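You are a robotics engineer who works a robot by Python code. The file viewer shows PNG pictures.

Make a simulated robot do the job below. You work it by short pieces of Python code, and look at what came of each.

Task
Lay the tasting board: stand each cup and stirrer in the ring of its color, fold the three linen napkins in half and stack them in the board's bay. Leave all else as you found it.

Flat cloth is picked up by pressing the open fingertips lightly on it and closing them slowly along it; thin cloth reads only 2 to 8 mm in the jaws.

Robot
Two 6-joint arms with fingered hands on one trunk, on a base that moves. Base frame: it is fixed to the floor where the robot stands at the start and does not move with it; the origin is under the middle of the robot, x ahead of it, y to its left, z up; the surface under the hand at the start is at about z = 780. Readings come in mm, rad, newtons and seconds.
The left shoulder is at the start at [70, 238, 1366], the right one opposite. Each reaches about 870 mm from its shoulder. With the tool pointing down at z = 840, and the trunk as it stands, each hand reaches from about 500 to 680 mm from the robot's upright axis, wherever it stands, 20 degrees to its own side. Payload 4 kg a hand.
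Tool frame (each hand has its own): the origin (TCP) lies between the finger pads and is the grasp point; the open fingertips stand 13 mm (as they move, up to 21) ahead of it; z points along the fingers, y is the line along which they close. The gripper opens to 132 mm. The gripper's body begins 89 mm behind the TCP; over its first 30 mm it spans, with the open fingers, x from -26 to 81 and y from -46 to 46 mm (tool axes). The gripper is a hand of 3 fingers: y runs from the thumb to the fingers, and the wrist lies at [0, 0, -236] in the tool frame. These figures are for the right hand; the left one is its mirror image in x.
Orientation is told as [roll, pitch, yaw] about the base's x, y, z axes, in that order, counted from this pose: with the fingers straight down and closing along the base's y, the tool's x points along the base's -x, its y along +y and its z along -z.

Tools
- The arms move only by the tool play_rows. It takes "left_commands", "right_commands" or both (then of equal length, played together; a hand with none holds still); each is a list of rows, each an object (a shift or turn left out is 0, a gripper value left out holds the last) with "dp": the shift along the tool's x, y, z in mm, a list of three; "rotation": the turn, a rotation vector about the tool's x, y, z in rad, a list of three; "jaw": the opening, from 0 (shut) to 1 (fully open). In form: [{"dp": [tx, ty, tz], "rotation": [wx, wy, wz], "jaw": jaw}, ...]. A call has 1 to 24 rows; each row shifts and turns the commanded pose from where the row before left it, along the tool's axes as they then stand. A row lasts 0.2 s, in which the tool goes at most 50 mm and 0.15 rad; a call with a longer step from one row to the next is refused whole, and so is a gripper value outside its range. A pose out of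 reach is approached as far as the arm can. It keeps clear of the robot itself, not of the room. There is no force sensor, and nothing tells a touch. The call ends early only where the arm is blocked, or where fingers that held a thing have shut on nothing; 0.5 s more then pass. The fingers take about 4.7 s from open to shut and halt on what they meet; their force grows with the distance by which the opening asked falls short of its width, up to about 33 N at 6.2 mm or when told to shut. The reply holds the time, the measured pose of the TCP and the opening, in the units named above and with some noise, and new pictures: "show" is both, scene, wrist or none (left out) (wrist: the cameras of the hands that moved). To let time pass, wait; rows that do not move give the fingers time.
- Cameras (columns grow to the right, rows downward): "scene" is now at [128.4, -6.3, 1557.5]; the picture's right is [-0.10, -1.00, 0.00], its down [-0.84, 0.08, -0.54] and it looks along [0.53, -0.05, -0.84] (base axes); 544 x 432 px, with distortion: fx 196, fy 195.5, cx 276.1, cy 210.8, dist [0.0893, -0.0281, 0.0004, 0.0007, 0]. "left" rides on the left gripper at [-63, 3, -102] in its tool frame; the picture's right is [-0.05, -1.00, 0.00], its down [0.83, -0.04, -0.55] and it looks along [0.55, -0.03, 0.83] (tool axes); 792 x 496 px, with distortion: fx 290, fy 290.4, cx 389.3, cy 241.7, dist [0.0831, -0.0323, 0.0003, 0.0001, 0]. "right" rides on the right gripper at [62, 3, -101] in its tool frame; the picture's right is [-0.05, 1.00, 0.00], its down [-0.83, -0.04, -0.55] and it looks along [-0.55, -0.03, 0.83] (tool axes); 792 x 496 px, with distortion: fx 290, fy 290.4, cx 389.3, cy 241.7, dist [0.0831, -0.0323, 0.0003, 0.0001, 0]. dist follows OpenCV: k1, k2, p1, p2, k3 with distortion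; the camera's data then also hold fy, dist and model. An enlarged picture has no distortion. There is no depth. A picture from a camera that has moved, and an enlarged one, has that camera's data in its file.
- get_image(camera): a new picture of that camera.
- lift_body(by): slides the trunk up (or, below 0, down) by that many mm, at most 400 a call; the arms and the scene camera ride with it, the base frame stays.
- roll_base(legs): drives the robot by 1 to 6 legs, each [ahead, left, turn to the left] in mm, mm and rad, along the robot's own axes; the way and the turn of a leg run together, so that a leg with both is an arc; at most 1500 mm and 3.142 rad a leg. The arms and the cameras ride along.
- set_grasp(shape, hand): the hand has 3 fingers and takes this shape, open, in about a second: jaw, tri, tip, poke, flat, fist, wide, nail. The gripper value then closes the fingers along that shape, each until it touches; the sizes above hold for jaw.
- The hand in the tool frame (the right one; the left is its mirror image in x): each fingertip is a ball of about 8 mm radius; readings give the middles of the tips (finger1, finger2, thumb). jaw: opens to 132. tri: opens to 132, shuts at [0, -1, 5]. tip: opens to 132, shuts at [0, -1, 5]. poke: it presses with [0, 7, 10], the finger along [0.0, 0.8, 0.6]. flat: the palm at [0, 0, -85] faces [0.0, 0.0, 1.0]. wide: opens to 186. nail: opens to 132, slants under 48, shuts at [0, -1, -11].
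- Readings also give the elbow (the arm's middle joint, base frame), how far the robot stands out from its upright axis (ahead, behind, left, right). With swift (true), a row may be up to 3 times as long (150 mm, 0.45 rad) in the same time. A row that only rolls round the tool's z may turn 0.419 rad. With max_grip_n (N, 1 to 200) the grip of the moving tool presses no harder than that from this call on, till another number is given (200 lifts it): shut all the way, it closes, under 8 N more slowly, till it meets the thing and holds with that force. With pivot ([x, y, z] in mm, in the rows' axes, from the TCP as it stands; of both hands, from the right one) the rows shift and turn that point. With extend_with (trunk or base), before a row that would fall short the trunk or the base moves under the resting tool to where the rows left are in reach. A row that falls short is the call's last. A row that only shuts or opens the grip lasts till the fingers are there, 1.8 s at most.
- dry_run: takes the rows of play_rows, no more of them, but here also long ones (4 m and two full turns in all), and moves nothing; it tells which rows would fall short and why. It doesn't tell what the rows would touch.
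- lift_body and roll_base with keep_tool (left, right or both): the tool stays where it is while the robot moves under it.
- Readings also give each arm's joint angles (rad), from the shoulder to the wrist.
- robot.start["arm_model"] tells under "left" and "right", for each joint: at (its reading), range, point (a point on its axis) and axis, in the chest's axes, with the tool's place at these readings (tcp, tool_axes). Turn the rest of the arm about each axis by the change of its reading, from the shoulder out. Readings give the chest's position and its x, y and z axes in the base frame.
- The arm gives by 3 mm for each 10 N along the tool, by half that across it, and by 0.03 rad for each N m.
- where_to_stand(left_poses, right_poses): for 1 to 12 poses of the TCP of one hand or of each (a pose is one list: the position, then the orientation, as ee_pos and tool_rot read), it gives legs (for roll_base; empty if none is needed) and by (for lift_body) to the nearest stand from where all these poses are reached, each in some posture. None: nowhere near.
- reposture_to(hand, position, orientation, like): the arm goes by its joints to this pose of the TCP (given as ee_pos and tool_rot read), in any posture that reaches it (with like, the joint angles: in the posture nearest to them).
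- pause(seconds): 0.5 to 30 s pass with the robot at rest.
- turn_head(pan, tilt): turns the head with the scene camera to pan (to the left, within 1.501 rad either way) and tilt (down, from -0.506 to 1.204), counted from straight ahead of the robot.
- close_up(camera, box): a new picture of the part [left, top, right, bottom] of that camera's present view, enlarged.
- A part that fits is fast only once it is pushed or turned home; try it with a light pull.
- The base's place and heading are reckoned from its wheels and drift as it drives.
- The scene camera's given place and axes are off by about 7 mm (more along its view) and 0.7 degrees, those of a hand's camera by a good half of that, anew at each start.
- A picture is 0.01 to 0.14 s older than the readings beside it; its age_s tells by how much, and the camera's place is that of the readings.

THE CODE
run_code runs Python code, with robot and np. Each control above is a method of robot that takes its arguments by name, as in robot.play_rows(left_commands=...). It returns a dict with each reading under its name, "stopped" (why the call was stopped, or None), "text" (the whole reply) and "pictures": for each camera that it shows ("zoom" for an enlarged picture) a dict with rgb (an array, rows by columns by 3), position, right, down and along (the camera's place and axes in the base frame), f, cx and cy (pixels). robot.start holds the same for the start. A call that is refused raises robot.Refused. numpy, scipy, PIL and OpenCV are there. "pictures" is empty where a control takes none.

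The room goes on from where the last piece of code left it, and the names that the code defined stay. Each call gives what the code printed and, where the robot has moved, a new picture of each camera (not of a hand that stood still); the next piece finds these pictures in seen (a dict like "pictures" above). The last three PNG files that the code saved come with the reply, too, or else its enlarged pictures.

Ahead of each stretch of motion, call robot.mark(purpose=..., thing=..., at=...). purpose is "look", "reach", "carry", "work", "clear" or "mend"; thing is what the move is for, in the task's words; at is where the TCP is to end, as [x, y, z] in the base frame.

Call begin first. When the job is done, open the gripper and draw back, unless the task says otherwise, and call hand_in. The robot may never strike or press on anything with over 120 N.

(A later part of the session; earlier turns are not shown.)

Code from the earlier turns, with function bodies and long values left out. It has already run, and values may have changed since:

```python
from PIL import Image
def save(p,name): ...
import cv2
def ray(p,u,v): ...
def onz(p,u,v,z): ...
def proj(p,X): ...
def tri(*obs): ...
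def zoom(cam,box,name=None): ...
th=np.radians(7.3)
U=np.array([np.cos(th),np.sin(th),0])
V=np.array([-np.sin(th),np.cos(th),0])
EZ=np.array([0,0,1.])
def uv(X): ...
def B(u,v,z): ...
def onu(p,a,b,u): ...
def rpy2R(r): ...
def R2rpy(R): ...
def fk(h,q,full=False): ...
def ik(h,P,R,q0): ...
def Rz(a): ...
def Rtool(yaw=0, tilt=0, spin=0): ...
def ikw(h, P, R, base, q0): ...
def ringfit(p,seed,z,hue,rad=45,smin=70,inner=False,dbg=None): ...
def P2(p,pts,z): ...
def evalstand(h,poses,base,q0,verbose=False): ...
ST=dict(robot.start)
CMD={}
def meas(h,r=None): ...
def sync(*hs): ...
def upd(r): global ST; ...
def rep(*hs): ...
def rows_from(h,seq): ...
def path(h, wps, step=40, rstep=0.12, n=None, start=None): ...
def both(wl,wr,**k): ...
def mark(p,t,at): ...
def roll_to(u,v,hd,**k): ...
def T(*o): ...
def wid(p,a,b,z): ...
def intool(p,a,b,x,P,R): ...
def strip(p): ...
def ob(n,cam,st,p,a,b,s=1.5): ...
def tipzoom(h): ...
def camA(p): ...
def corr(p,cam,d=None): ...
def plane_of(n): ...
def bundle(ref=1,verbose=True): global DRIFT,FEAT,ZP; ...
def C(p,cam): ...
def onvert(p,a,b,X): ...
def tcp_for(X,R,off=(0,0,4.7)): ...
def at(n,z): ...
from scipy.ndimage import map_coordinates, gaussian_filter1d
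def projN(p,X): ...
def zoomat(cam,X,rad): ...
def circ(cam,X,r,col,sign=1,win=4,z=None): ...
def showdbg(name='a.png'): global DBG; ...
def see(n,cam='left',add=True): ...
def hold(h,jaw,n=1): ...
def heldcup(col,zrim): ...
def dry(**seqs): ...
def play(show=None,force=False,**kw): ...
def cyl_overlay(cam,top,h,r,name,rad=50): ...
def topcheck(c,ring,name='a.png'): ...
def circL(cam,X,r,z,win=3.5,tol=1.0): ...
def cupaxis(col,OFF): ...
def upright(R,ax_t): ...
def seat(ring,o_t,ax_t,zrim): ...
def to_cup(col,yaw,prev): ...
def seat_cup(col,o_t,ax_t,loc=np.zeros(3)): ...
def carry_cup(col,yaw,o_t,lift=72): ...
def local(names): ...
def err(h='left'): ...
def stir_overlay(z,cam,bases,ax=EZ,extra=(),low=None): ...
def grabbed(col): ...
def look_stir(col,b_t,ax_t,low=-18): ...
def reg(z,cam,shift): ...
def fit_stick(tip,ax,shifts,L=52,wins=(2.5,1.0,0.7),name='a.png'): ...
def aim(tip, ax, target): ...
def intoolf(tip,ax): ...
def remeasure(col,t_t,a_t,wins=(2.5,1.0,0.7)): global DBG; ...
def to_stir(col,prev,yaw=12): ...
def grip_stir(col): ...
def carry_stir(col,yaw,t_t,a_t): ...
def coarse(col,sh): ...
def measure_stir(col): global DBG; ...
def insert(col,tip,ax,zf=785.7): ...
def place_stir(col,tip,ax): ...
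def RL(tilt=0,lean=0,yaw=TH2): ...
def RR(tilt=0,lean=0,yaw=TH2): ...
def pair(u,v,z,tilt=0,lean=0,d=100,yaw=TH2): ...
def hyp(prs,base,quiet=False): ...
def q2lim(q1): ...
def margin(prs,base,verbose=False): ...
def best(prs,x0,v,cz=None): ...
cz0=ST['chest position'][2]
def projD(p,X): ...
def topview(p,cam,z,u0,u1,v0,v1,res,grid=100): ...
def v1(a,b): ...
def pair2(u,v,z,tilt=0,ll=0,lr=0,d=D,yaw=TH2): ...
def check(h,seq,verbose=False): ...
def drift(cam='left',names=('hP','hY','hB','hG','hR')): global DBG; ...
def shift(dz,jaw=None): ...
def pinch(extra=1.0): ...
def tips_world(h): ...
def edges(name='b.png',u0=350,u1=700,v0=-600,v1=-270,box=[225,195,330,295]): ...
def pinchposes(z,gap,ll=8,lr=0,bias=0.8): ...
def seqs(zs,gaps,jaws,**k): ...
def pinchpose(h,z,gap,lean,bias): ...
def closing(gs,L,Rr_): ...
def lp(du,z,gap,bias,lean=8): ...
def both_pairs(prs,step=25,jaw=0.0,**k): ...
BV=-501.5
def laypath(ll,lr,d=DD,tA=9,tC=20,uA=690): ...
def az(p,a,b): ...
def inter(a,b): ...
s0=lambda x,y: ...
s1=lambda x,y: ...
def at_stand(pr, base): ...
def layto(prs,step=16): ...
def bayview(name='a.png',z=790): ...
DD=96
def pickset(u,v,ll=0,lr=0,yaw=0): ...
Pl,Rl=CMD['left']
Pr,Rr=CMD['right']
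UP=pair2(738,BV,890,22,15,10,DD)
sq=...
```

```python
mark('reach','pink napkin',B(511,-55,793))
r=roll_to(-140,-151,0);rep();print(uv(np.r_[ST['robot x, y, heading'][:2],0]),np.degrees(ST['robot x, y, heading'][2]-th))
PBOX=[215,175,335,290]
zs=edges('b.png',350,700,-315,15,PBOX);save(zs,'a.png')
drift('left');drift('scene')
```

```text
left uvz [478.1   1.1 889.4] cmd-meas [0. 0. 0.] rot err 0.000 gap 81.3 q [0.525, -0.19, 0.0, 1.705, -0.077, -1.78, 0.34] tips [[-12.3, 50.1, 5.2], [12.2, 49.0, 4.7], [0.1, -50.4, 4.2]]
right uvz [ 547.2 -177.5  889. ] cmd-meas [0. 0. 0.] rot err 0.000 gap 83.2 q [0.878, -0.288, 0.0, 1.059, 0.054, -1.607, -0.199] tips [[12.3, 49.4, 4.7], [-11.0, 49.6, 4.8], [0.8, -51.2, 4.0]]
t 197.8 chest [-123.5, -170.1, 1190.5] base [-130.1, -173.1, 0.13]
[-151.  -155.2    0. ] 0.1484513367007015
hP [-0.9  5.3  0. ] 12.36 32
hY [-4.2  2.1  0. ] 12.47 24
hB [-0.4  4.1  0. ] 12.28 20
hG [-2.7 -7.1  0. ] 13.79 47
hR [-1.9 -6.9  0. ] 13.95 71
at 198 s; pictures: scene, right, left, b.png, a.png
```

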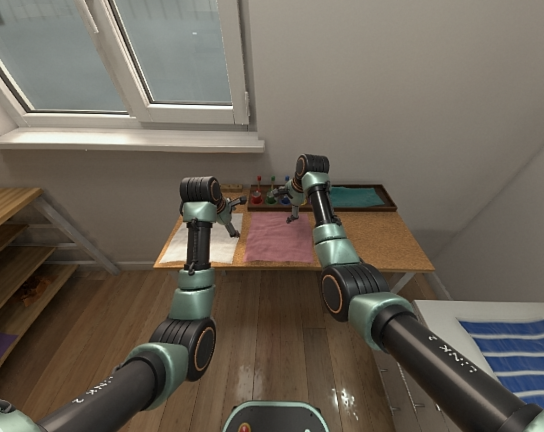

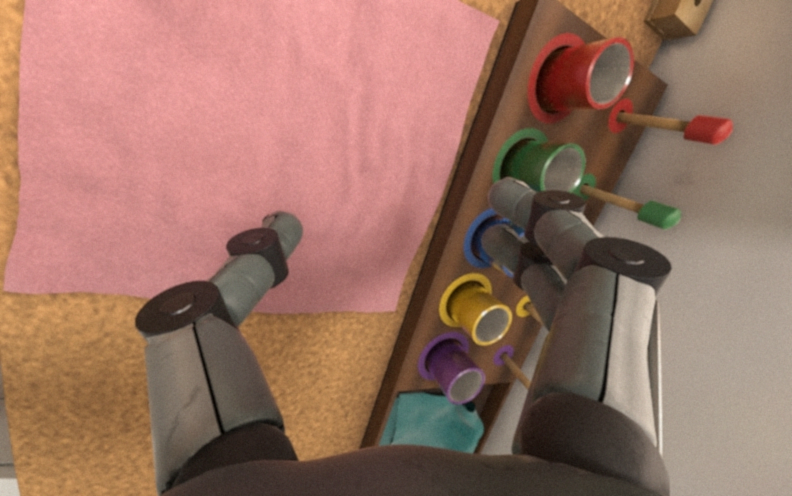

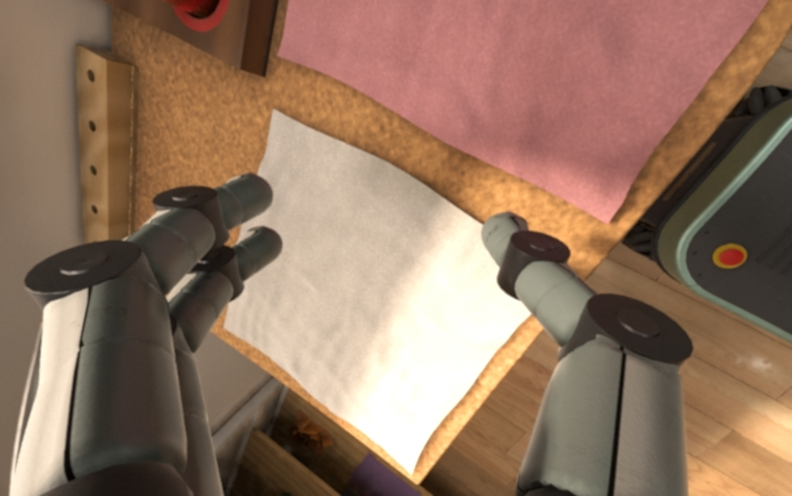

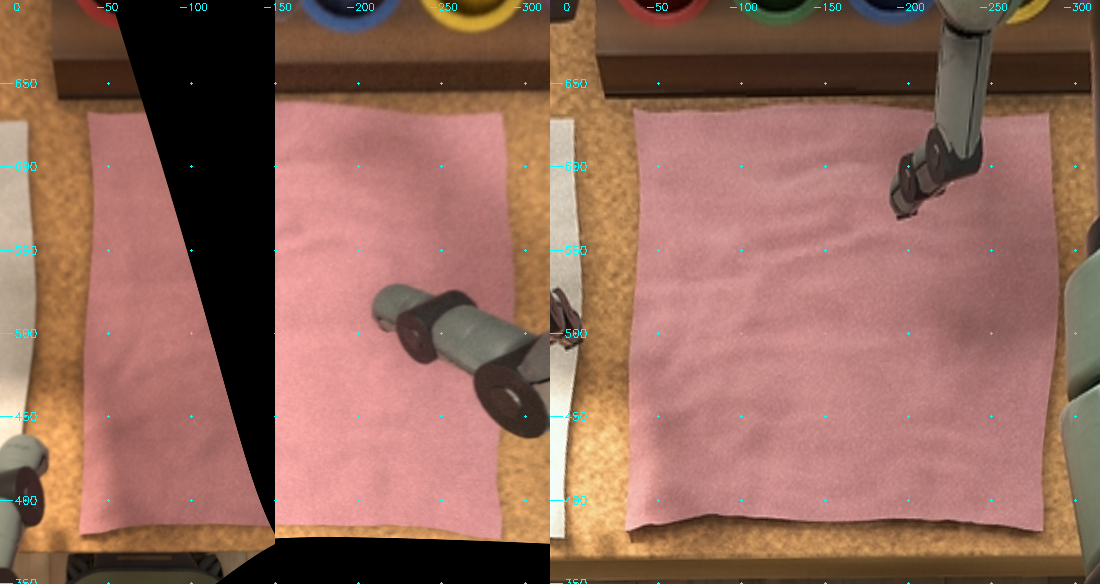

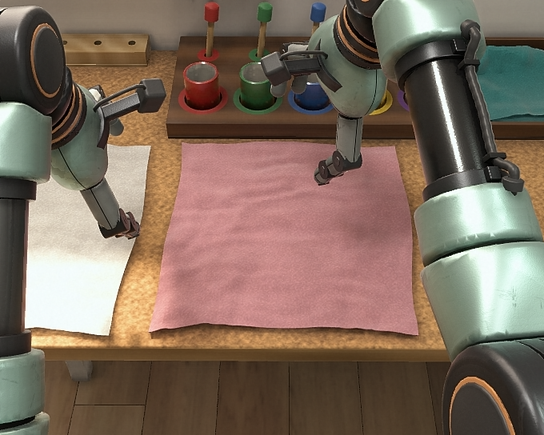

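```python
NU,NV,NY,DD=507.0,-163,-0.7,96
E0={h:np.zeros(3) for h in CMD}
G0=84
HP={h:pinchpose(h,799.5,G0,0,0.3) for h in ('left','right')}
sq=both([(*HP['left'],G0/132)],[(*HP['right'],G0/132)],step=25,rstep=0.09)
for h in sq: check(h,sq[h])
print(margin([tuple(pinchpose(h,787.2,G0,0,0.3) for h in ('left','right'))],(-151,-155,0.15,cz0),True))
print(dry(**sq))
```

```text
left n 8 err 0.0 margin 0.14 body 0.034 maxdq 0.20 q [0.99, -0.26, 0.0, 0.64, -0.14, -1.64, 0.19]
right n 8 err 0.0 margin 0.12 body 0.033 maxdq 0.06 q [0.94, -0.23, 0.0, 0.74, -0.14, -1.68, 0.19]
left [508.6 -67.  791.8] [1.01, -0.25, 0.0, 0.56, -0.13, -1.58, 0.2] 0.053
right [ 506.3 -259.   791.8] [0.96, -0.23, 0.0, 0.66, -0.13, -1.62, 0.19] 0.078
0.0525529222377447
True
at 198 s; pictures: scene
```

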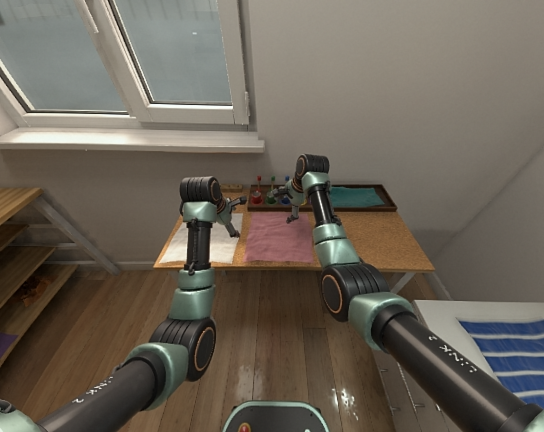

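```python
mark('reach','pink napkin',HP['left'][0]-EZ*12)
play(**sq);rep()
def setE0():
    global E0,ER
    E0={h:err(h) for h in CMD};print('E0',{h:uv(e) for h,e in E0.items()})
setE0();print(tips_world('left'),tips_world('right'))
def press(zs,gap,bias=0.3,lean=(0,0)):
    play(**{h:[(*pinchpose(h,z,gap,l,bias),None) for z in zs] for h,l in zip(('left','right'),lean)})
def edgepos():
    # far and near edge of the cloth in line with each hand, from that hand's camera
    out={}
    for h in ('left','right'):
        p=robot.get_image(camera=h)['pictures'][h];tw=tips_world(h);sg=1 if h=='left' else -1;v=tw[2,1]-sg*14
        pc=C(p,h);us=np.arange(365,660,0.5);res=[]
        lab=cv2.cvtColor(cv2.GaussianBlur(np.asarray(p['rgb']).astype('uint8'),(0,0),0.8),cv2.COLOR_RGB2LAB).astype(float)
        X=us[:,None,None]*U+(v+np.arange(-4,5,2.))[None,:,None]*V+EZ*782.5;q=projD(pc,X)
        b=map_coordinates(lab[...,2],[q[...,1],q[...,0]],order=1,mode='nearest').mean(1);g=gaussian_filter1d(b,2,order=1)
        far=(us>tw[:2,0].max()+30)&(us<642);near=(us<tw[2,0]-30)&(us>374)
        uf,un=us[far][g[far].argmax()],us[near][g[near].argmin()]
        a,b_=uf-tw[:2,0].mean(),tw[2,0]-un;out[h]=(uf,un,a,b_)
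        print(h,'far %.1f near %.1f | beyond fingers %.1f behind thumb %.1f  diff %.1f'%(uf,un,a,b_,a-b_),'tips z',tw[:,2],'gap',ST[h+'_finger_gap'],'give %.1f'%(E0[h]-err(h))[2])
    return out
mark('work','pink napkin',HP['left'][0]-EZ*12)
press([793,789,787.3],G0);edgepos()
play(**closing([79,74,69,64,59],(787.3,0,0.3),(787.3,0,0.3)));edgepos()
zs=edges('b.png',350,700,-325,5,PBOX)
```

```text
left uvz [509.  -66.5 803.6] cmd-meas [-0.4 -0.5  0.5] rot err 0.006 gap 81.3 q [0.963, -0.264, 0.0, 0.696, -0.147, -1.66, 0.192] tips [[-12.3, 50.1, 5.2], [12.2, 49.0, 4.7], [0.1, -50.4, 4.2]]
right uvz [ 506.2 -259.3  804.5] cmd-meas [ 0.1  0.3 -0.4] rot err 0.005 gap 83.2 q [0.915, -0.234, 0.0, 0.799, -0.148, -1.707, 0.178] tips [[12.3, 49.4, 4.7], [-11.0, 49.6, 4.8], [0.8, -51.2, 4.0]]
t 200.3 chest [-123.1, -170.2, 1190.5] base [-130.1, -173.1, 0.13]
E0 {'left': array([-0.4, -0.5,  0.5]), 'right': array([ 0.1,  0.3, -0.4])}
[[559.  -79.3 799. ]
 [558.1 -54.8 799.4]
 [458.6 -66.  798.8]] [[ 555.8 -247.6  800.6]
 [ 555.7 -270.9  800.5]
 [ 455.  -257.9  799.7]]
left far 631.0 near 381.5 | beyond fingers 72.3 behind thumb 76.5  diff -4.2 tips z [789.2 789.2 789.1] gap 81.6 give 1.9
right far 630.5 near 381.0 | beyond fingers 74.3 behind thumb 74.5  diff -0.2 tips z [789.5 789.4 789.2] gap 83.2 give 1.8
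left far 624.5 near 393.5 | beyond fingers 83.4 behind thumb 80.6  diff 2.8 tips z [789.2 789.9 790.1] gap 50.6 give 2.0
right far 607.0 near 409.0 | beyond fingers 67.9 behind thumb 63.7  diff 4.1 tips z [788.8 789.6 788.9] gap 50.6 give 1.8
at 205 s; pictures: scene, right, left, b.png
```

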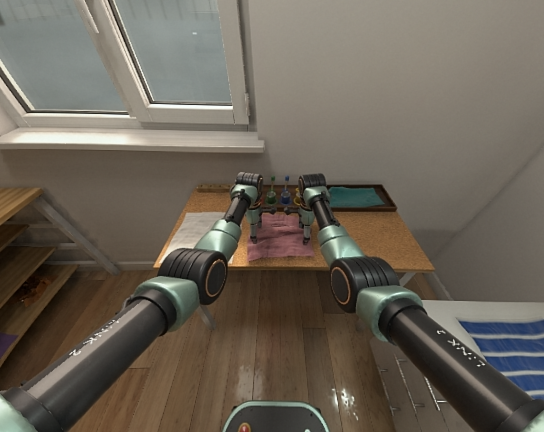

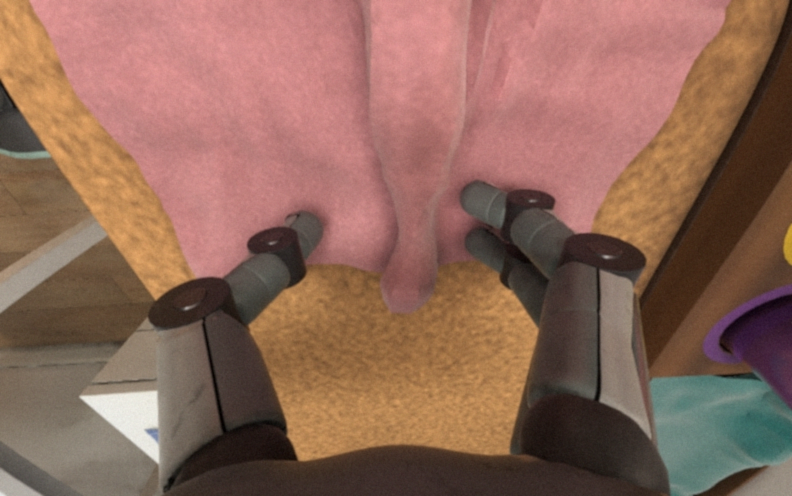

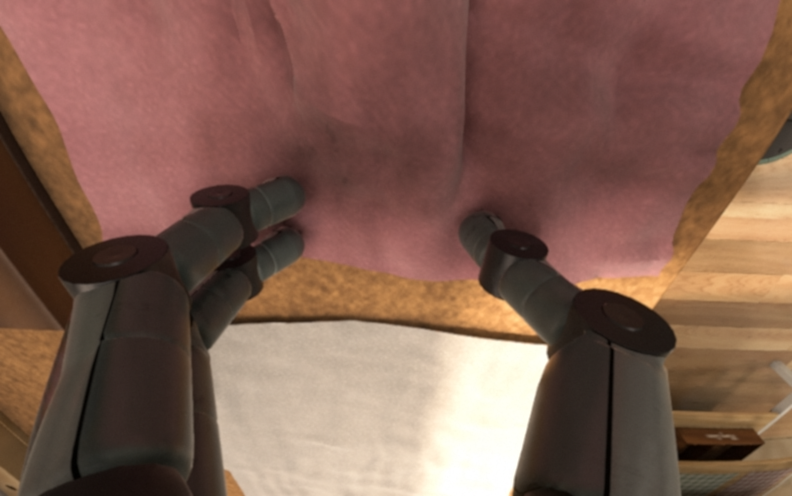

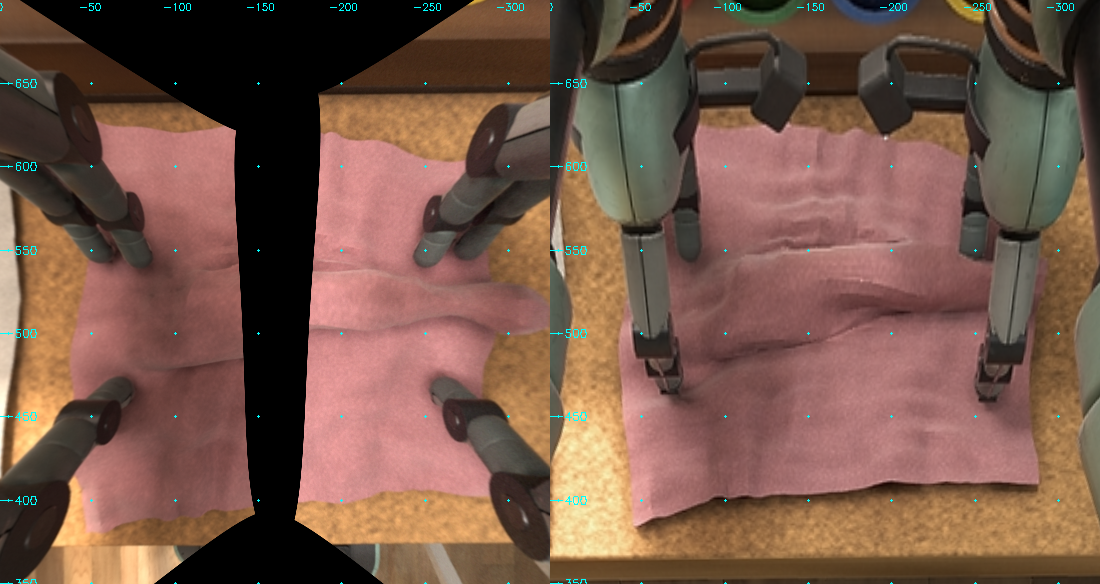

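```python
def fresh():
    r=robot.get_image(camera='left')
    if 'left_ee_pos' in r: upd(r)
fresh();rep()
play(**closing([54,49,44,39,34],(787.6,0,0.0),(791.5,0,0.0)));edgepos();rep()
zs=edges('b.png',350,700,-325,5,PBOX)
```

```text
left uvz [508.1 -67.3 793.9] cmd-meas [ 0.2 -0.2 -1.6] rot err 0.008 gap 50.6 q [0.963, -0.262, 0.0, 0.665, -0.147, -1.627, 0.195] tips [[-12.3, 34.1, 5.2], [12.0, 31.8, 4.4], [-0.3, -34.0, 3.3]]
right uvz [ 506.5 -258.5  793.7] cmd-meas [-0.1 -0.1 -2.3] rot err 0.002 gap 50.6 q [0.922, -0.232, 0.0, 0.749, -0.145, -1.665, 0.185] tips [[12.2, 32.5, 5.4], [-12.2, 32.7, 4.6], [0.1, -33.8, 4.3]]
t 204.6 chest [-124.5, -170.4, 1190.7] base [-130.1, -173.1, 0.13]
left far 622.0 near 405.0 | beyond fingers 87.1 behind thumb 80.2  diff 7.0 tips z [788.7 790.4 790.1] gap 32.6 give 2.6
right far 598.5 near 418.5 | beyond fingers 67.5 behind thumb 63.0  diff 4.5 tips z [791.9 791.7 791.2] gap 32.6 give -0.1
left uvz [509.4 -67.3 794.8] cmd-meas [-1.1 -0.2 -2.2] rot err 0.008 gap 32.6 q [0.956, -0.265, 0.0, 0.682, -0.161, -1.63, 0.195] tips [[-12.2, 25.4, 6.6], [12.2, 25.3, 5.0], [-0.1, -24.3, 4.1]]
right uvz [ 506.9 -259.   796. ] cmd-meas [-0.5  0.3 -0.4] rot err 0.003 gap 32.6 q [0.911, -0.234, 0.0, 0.777, -0.148, -1.677, 0.182] tips [[11.7, 23.8, 4.6], [-11.9, 24.3, 4.8], [-0.1, -25.5, 4.3]]
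t 206.7 chest [-123.5, -170.4, 1190.5] base [-130.1, -173.1, 0.13]
at 207 s; pictures: scene, right, left, b.png
```

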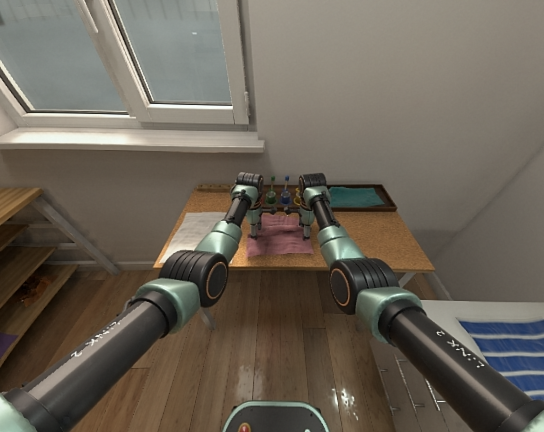

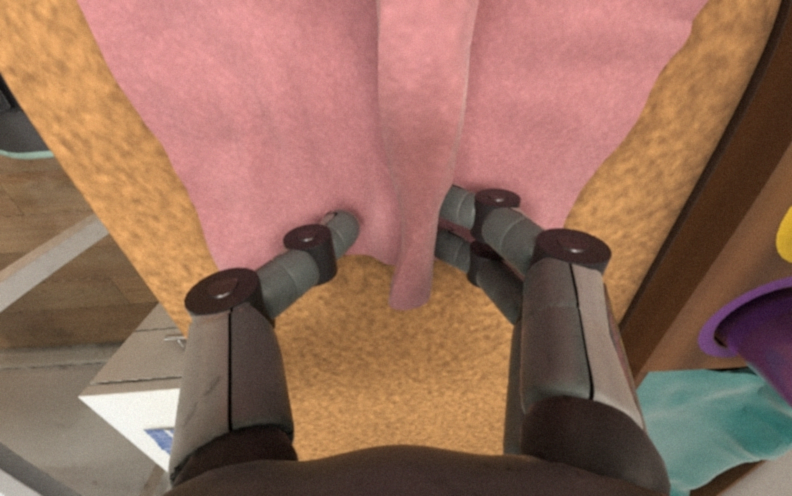

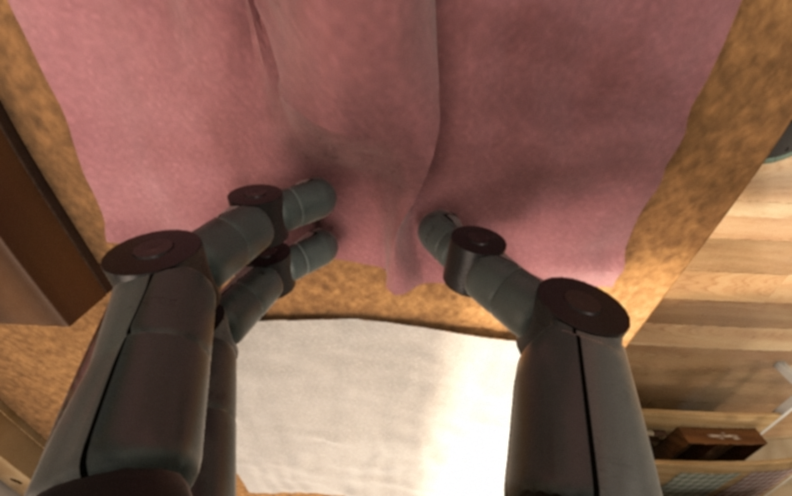

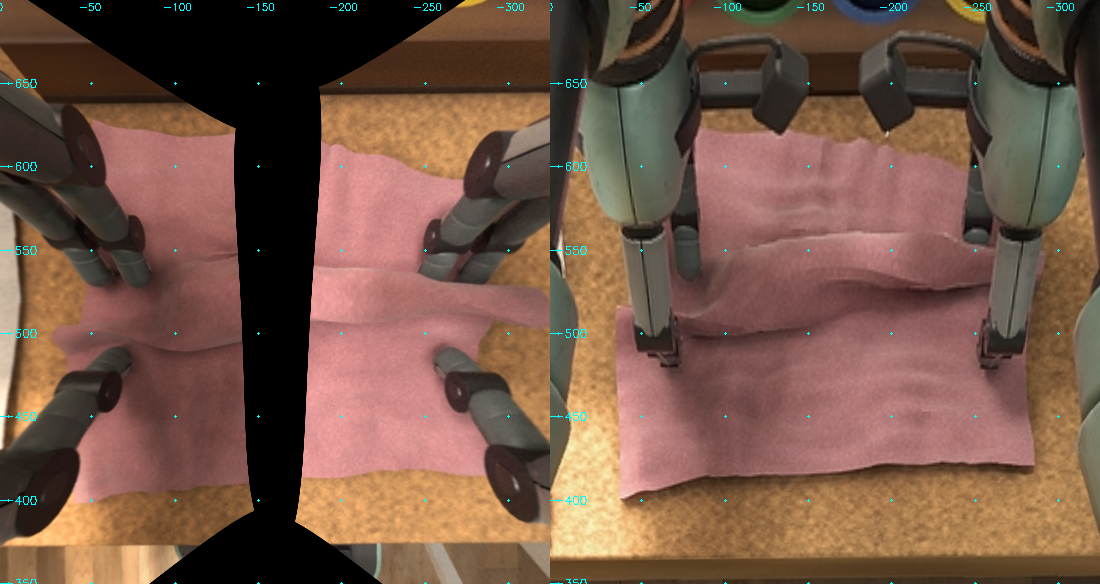

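```python
f=Rz(th+np.radians(NY))[:,0]
Pl,Rl=pinchpose('left',788.2,30,0,0.0);Pr,Rr=pinchpose('right',790.0,30,0,0.0)
play(left=[(Pl+f*2.6*k,Rl,0.0) for k in range(1,7)]+[(Pl+f*15.6,Rl,0.0)],right=[(Pr,Rr,0.0)]*7);edgepos();rep()
zs=edges('b.png',350,700,-325,5,PBOX)
```

```text
left far 625.0 near 423.0 | beyond fingers 104.0 behind thumb 82.8  diff 21.2 tips z [790.3 790.9 791.9] gap 5.8 give 1.0
right far 591.5 near 429.5 | beyond fingers 76.6 behind thumb 68.6  diff 8.0 tips z [789.7 790.  791.5] gap 0.0 give 1.6
left uvz [523.7 -67.5 793.8] cmd-meas [ 0.2 -0.2 -0.6] rot err 0.006 gap 5.8 q [1.1, -0.251, 0.0, 0.412, -0.12, -1.508, 0.22] tips [[-11.9, -3.3, 3.4], [11.4, -2.1, 2.9], [-0.2, -17.9, 1.6]]
right uvz [ 507.4 -258.6  796.2] cmd-meas [-1.  -0.1 -2.1] rot err 0.005 gap 0.0 q [0.911, -0.234, 0.0, 0.777, -0.15, -1.674, 0.182] tips [[12.2, 6.4, 6.6], [-12.0, 8.4, 6.4], [-0.3, -9.4, 4.5]]
t 208.6 chest [-123.8, -170.2, 1190.5] base [-130.1, -173.1, 0.13]
at 209 s; pictures: scene, right, left, b.png
```

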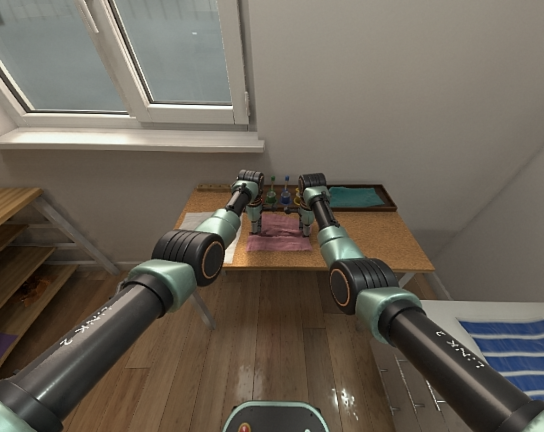

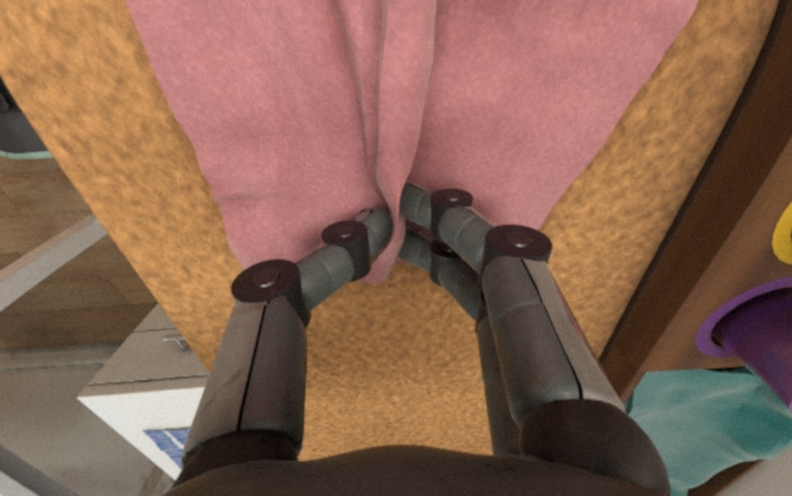

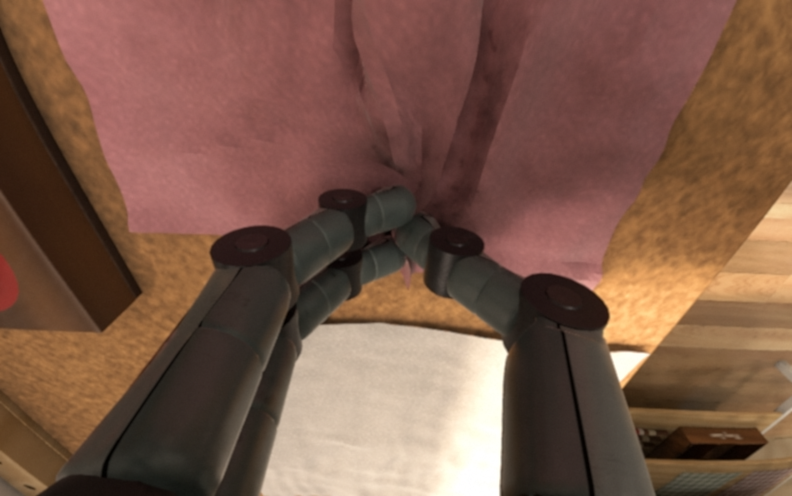

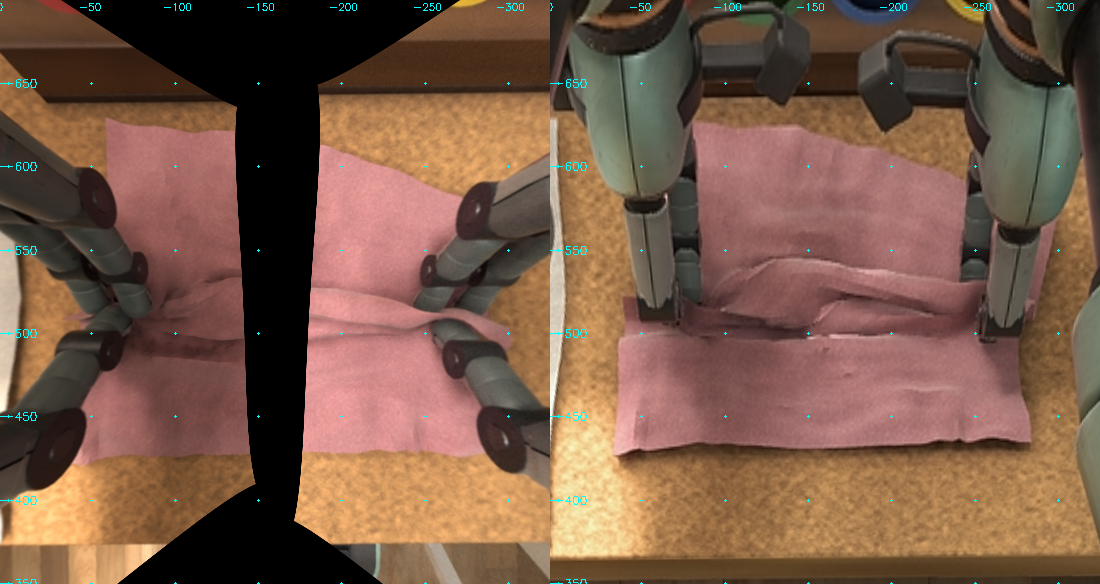

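```python
DD=96
HI=pair2(730,BV,915,20,15,10,DD);print(margin([HI],(95,-333,-20,cz0),True))
H0=at_stand(HI,(95,-333,-20));print(uv(H0[0][0]),uv(H0[1][0]))
Pl,Rl=CMD['left'];Pr,Rr=CMD['right']
p1=pair2(514,-163,835,3,1,1,DD,-2.5);p2=pair2(520,-150,885,12,7,5,DD,4)
sq=both([(*p1[0],0.0,14),(*p2[0],0.0),(*H0[0],0.0)],[(*p1[1],0.0,14),(*p2[1],0.0),(*H0[1],0.0)],step=24,rstep=0.08)
for h in sq: check(h,sq[h])
mark('work','pink napkin',H0[0][0])
play(**sq);rep()
zs=zoom('scene',[205,150,345,280],'a.png')
```

```text
left [ 728.5 -405.5  915. ] [0.58, -0.19, 0.0, 1.71, -0.07, -1.87, 0.36] 0.046
right [ 731.5 -597.5  915. ] [0.92, -0.28, 0.0, 1.06, 0.06, -1.69, -0.18] 0.038
0.03787683603050401
[468.7  -5.  915. ] [ 537.6 -184.2  915. ]
left n 11 err 0.0 margin 0.13 body 0.035 maxdq 0.18 q [0.58, -0.2, 0.0, 1.72, -0.08, -1.87, 0.35]
right n 11 err 0.0 margin 0.12 body 0.037 maxdq 0.09 q [0.92, -0.28, 0.0, 1.08, 0.06, -1.7, -0.18]
left uvz [468.   -4.3 915.2] cmd-meas [ 0.6 -0.7 -0.2] rot err 0.006 gap 4.2 q [0.564, -0.206, 0.0, 1.744, -0.08, -1.881, 0.353] tips [[-12.0, -6.6, 2.0], [11.5, -5.3, 2.4], [0.0, -14.6, 0.6]]
right uvz [ 537.2 -183.1  915.3] cmd-meas [ 0.4 -1.1 -0.3] rot err 0.003 gap 0.0 q [0.902, -0.29, 0.0, 1.112, 0.047, -1.716, -0.182] tips [[12.2, 6.4, 6.6], [-12.3, 5.9, 6.2], [0.2, -8.1, 4.9]]
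t 211.7 chest [-123.8, -169.8, 1190.5] base [-130.1, -173.1, 0.13]
at 212 s; pictures: scene, right, left, a.png
```

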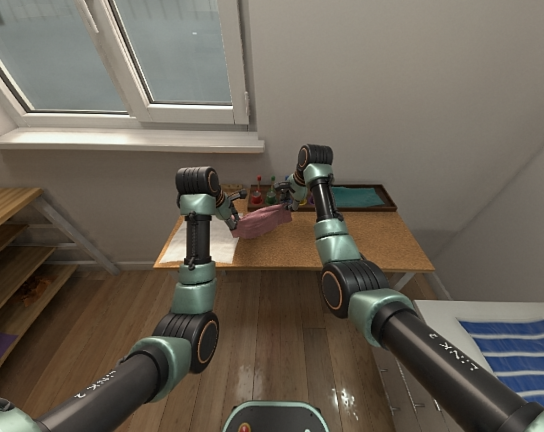

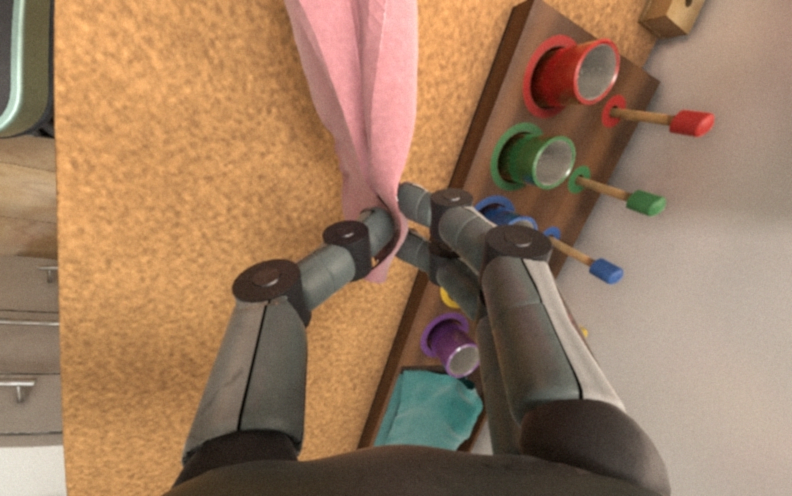

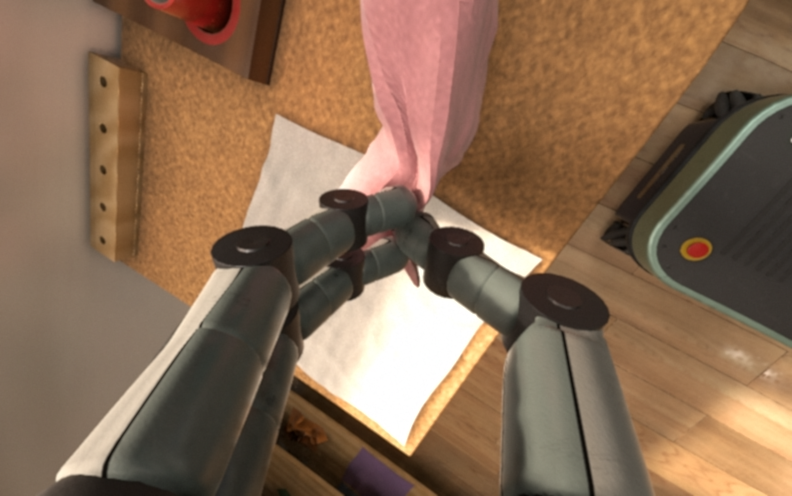

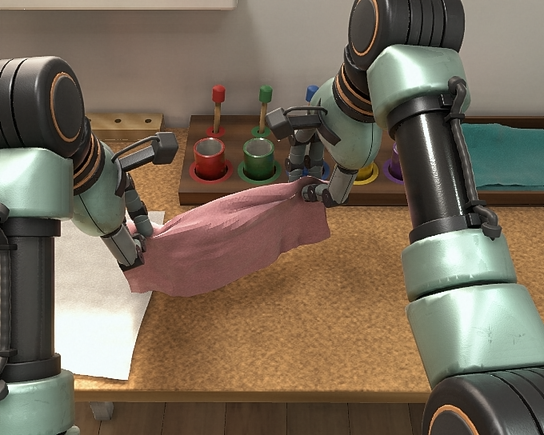

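```python
mark('carry','pink napkin',B(765,BV+DD,825))
r=roll_to(-62,-276,-20);rep();print(uv(np.r_[ST['robot x, y, heading'][:2],0]),np.degrees(ST['robot x, y, heading'][2]-th))
zs=zoom('scene',[205,160,345,290],'a.png')
def rimfind():
    L=robot.get_image(camera='left')['pictures']['left'];Rr_=robot.get_image(camera='right')['pictures']['right'];zs=zoom('scene',[205,160,345,290])
    a,b,c=[topview(p,cm,804.4,620,860,-700,-280,0.6,20) for p,cm in ((L,'left'),(Rr_,'right'),(zs,'scene'))]
    w=a.shape[1]//2;Image.fromarray(np.vstack([np.hstack([a[:,:w],b[:,w:]]),c])).save('b.png')
rimfind()
```

```text
left uvz [ 571.5 -354.8  915.5] cmd-meas [0. 0. 0.] rot err 0.000 gap 4.2 q [0.567, -0.208, 0.0, 1.74, -0.086, -1.887, 0.353] tips [[-12.0, -6.6, 2.0], [11.8, -3.7, 2.0], [-0.2, -13.6, 1.6]]
right uvz [ 573.2 -547.4  915.4] cmd-meas [0. 0. 0.] rot err 0.000 gap 0.0 q [0.901, -0.288, 0.0, 1.115, 0.052, -1.716, -0.18] tips [[12.2, 6.4, 6.6], [-12.3, 5.9, 6.2], [0.2, -8.1, 4.9]]
t 214.4 chest [-18.0, -282.1, 1190.5] base [-22.2, -282.9, -0.233]
[ -58.  -277.8    0. ] -20.649916626548183
at 215 s; pictures: scene, right, left, a.png, b.png
```

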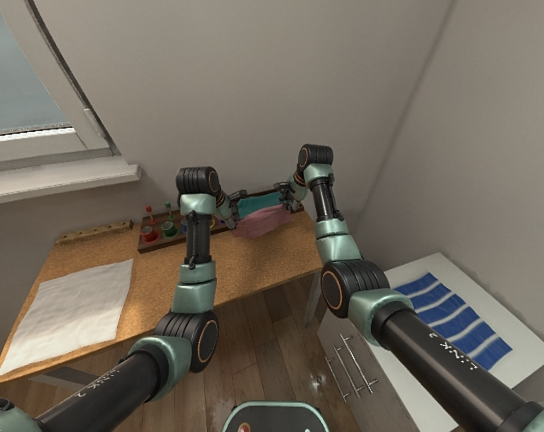

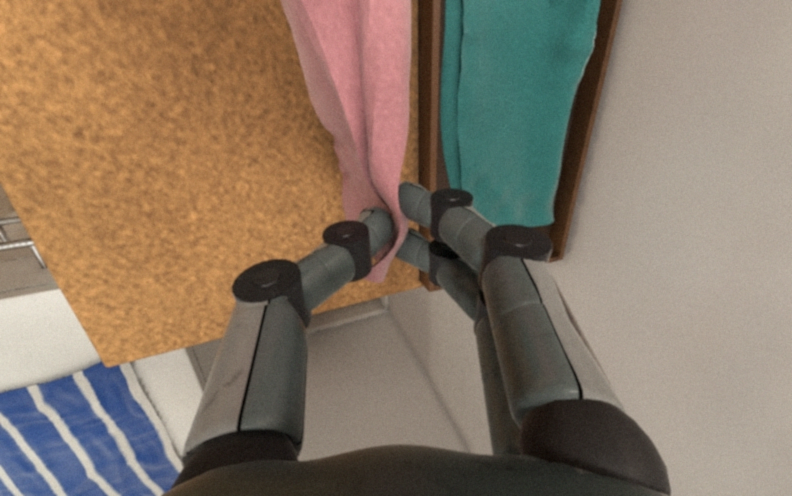

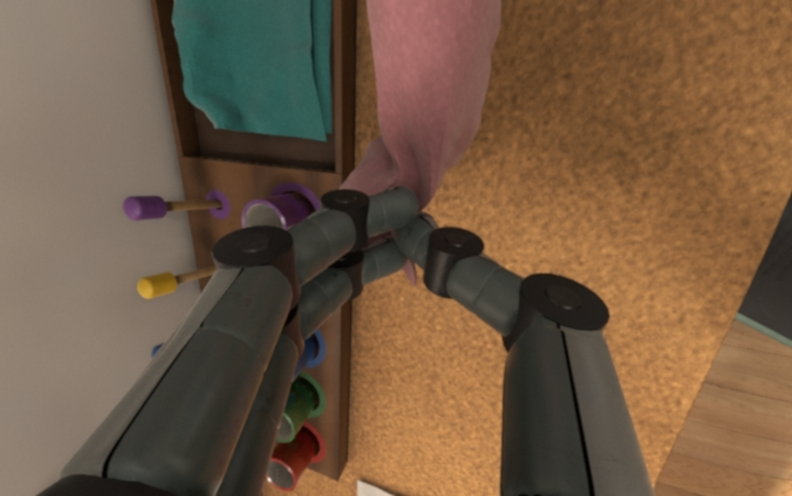

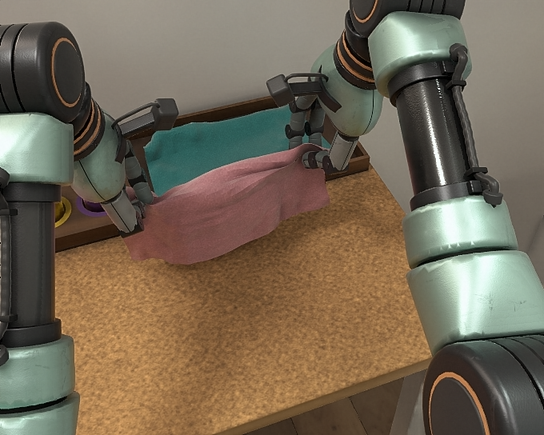

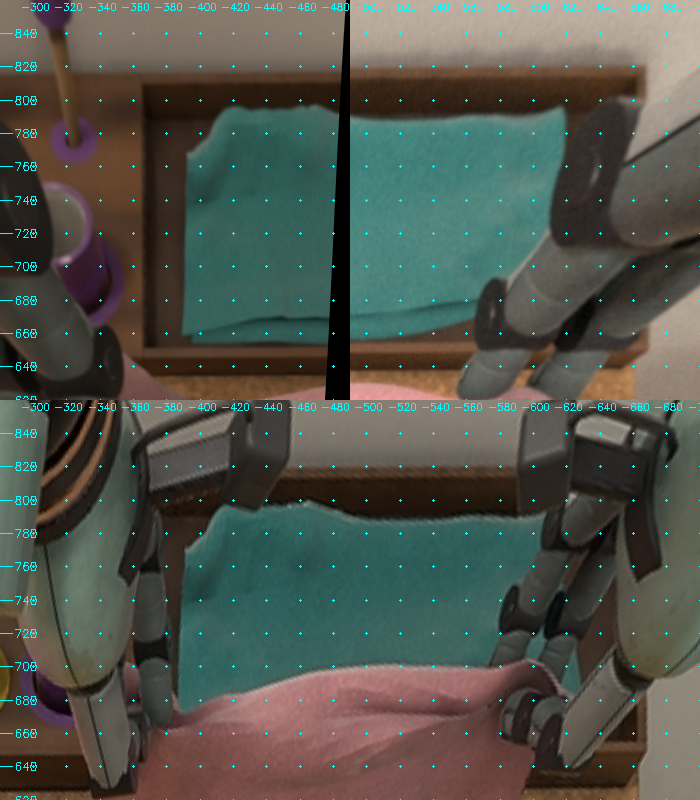

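```python
OU,OV=-5,-10.5;DD=100
BS=(90,-342,-20)
A=pair2(683+2,BV+OV,866,10,15,10,DD)
A0=at_stand(A,BS);sq=both_pairs([A0],step=20)
for h in sq: check(h,sq[h])
play(**sq);rep()
Z_a=zoom('scene',[215,170,345,290],'a.png')
r=roll_to(*BS);rep();print(uv(np.r_[ST['robot x, y, heading'][:2],0]),np.degrees(ST['robot x, y, heading'][2]-th))
zs=zoom('scene',[215,170,335,280],'b.png')
c,r_,k,z,px=circ('left',at('rP',842)+B(OU,OV,0),17.5,'P',1,win=6);print('purple cup',uv(c),r_,k);DBG=[]
```

```text
left n 4 err 0.0 margin 0.07 body 0.030 maxdq 0.02 q [0.51, -0.19, 0.0, 1.68, -0.0, -1.93, 0.41]
right n 4 err 0.0 margin 0.12 body 0.038 maxdq 0.04 q [0.88, -0.26, 0.0, 1.03, 0.03, -1.78, -0.18]
left uvz [ 534.6 -356.5  866.5] cmd-meas [-0.   2.  -0.5] rot err 0.007 gap 4.2 q [0.504, -0.199, 0.0, 1.702, -0.007, -1.941, 0.414] tips [[-12.0, -6.6, 2.0], [11.8, -3.7, 2.0], [-0.2, -13.6, 1.6]]
right uvz [ 535.5 -552.2  866.4] cmd-meas [ 0.  -2.3 -0.4] rot err 0.008 gap 0.0 q [0.859, -0.271, 0.0, 1.066, 0.031, -1.794, -0.18] tips [[12.2, 6.4, 6.6], [-12.2, 5.4, 5.7], [0.2, -8.1, 4.9]]
t 216.2 chest [-18.2, -282.5, 1190.5] base [-22.1, -282.9, -0.233]
STOPPED stopped in leg 1: the robot was blocked (the scanner: something stands in the base's way); the commanded pose is now the measured one
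left uvz [ 650.5 -402.2  865.2] cmd-meas [0. 0. 0.] rot err 0.000 gap 4.2 q [0.506, -0.201, 0.0, 1.695, -0.007, -1.939, 0.417] tips [[-12.0, -6.6, 2.0], [11.8, -3.7, 2.0], [-0.2, -13.6, 1.6]]
right uvz [ 652.2 -595.2  865.3] cmd-meas [0. 0. 0.] rot err 0.000 gap 0.0 q [0.857, -0.274, 0.0, 1.066, 0.028, -1.794, -0.178] tips [[12.2, 6.4, 6.6], [-12.2, 5.4, 5.7], [0.2, -8.1, 4.9]]
t 223.4 chest [102.4, -316.2, 1190.5] base [96.0, -317.0, -0.223]
[  54.9 -326.6    0. ] -20.07695883141736
purple cup [ 692.5 -324.   842. ] 17.34200784503828 42
at 223 s; pictures: scene, right, left, a.png, b.png
```

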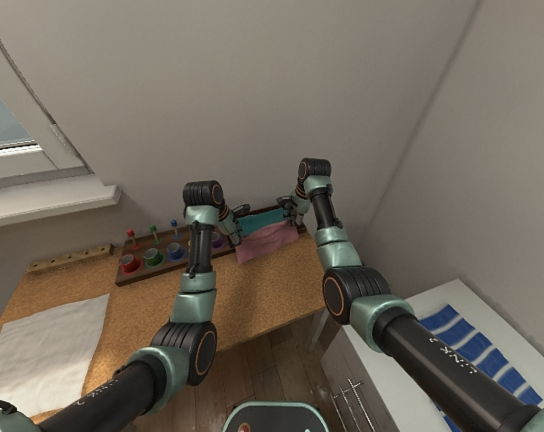

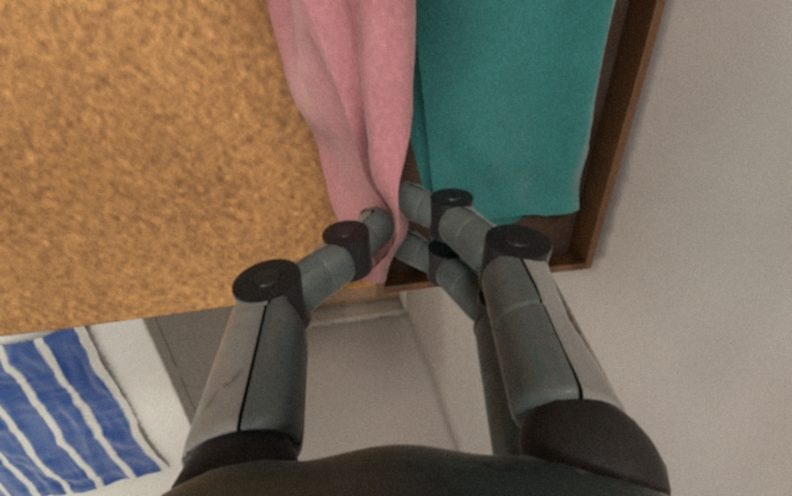

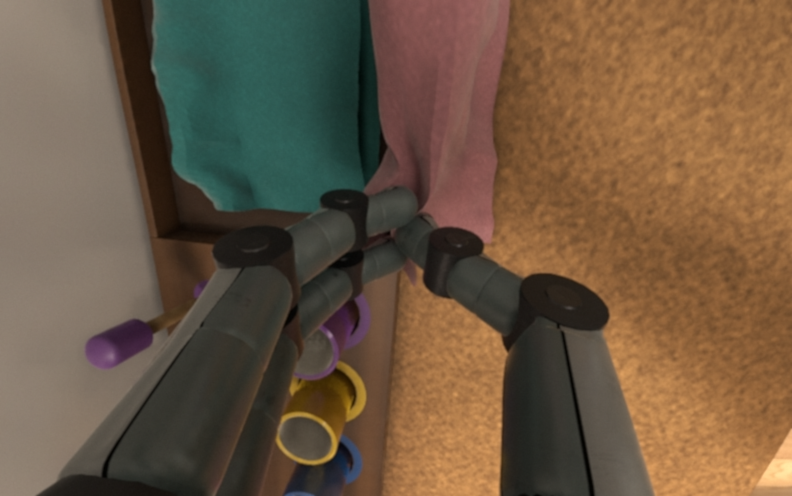

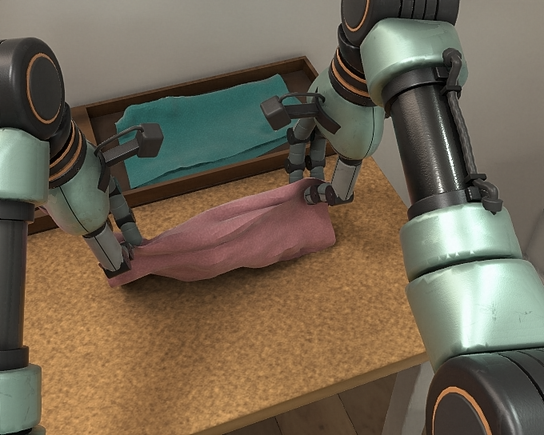

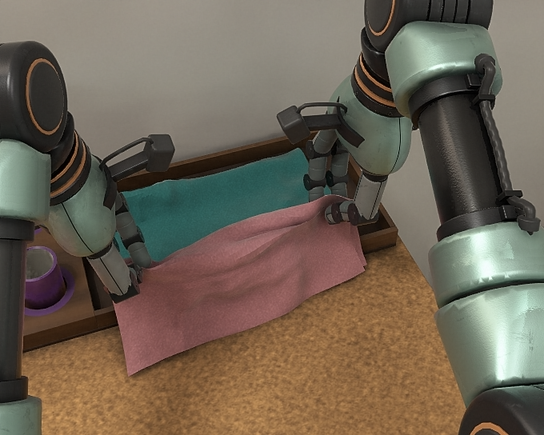

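```python
DD=96.5
for bs in ((93,-330,-21),(96,-330,-21),(99,-330,-21.3)):
    print(bs,[round(margin([p],bs+(cz0,)),3) for p in (pair2(690,-512,866,11,15,10,DD),pair2(725,-512,842,15,15,10,DD),pair2(765,-512,825,21,15,10,DD))])
r=roll_to(94,-329,-21);rep();print(uv(np.r_[ST['robot x, y, heading'][:2],0]),np.degrees(ST['robot x, y, heading'][2]-th))
zs=zoom('scene',[215,170,335,280],'b.png')
c,r_,k,z,px=circ('left',at('rP',842)+B(OU,OV,0),17.5,'P',1,win=6);print('purple cup',uv(c),r_,k);DBG=[]
```

```text
(93, -330, -21) [np.float64(0.018), np.float64(0.061), np.float64(0.026)]
(96, -330, -21) [np.float64(0.01), np.float64(0.054), np.float64(0.041)]
(99, -330, -21.3) [np.float64(0.008), np.float64(0.053), np.float64(0.049)]
left uvz [ 687.6 -414.9  865.8] cmd-meas [0. 0. 0.] rot err 0.000 gap 4.2 q [0.506, -0.201, 0.0, 1.695, -0.009, -1.939, 0.417] tips [[-12.0, -6.6, 2.0], [11.8, -3.7, 2.0], [-0.2, -13.6, 1.6]]
right uvz [ 685.6 -608.   865.7] cmd-meas [0. 0. 0.] rot err 0.000 gap 0.0 q [0.855, -0.274, 0.0, 1.07, 0.03, -1.798, -0.18] tips [[12.2, 6.4, 6.6], [-12.2, 5.4, 5.7], [0.2, -8.1, 4.9]]
t 225.0 chest [140.6, -314.4, 1190.5] base [137.9, -314.0, -0.241]
[  96.9 -329.     0. ] -21.10828286265284
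purple cup [ 692.7 -324.3  842. ] 17.38297091707228 90
at 225 s; pictures: scene, right, left, b.png
```

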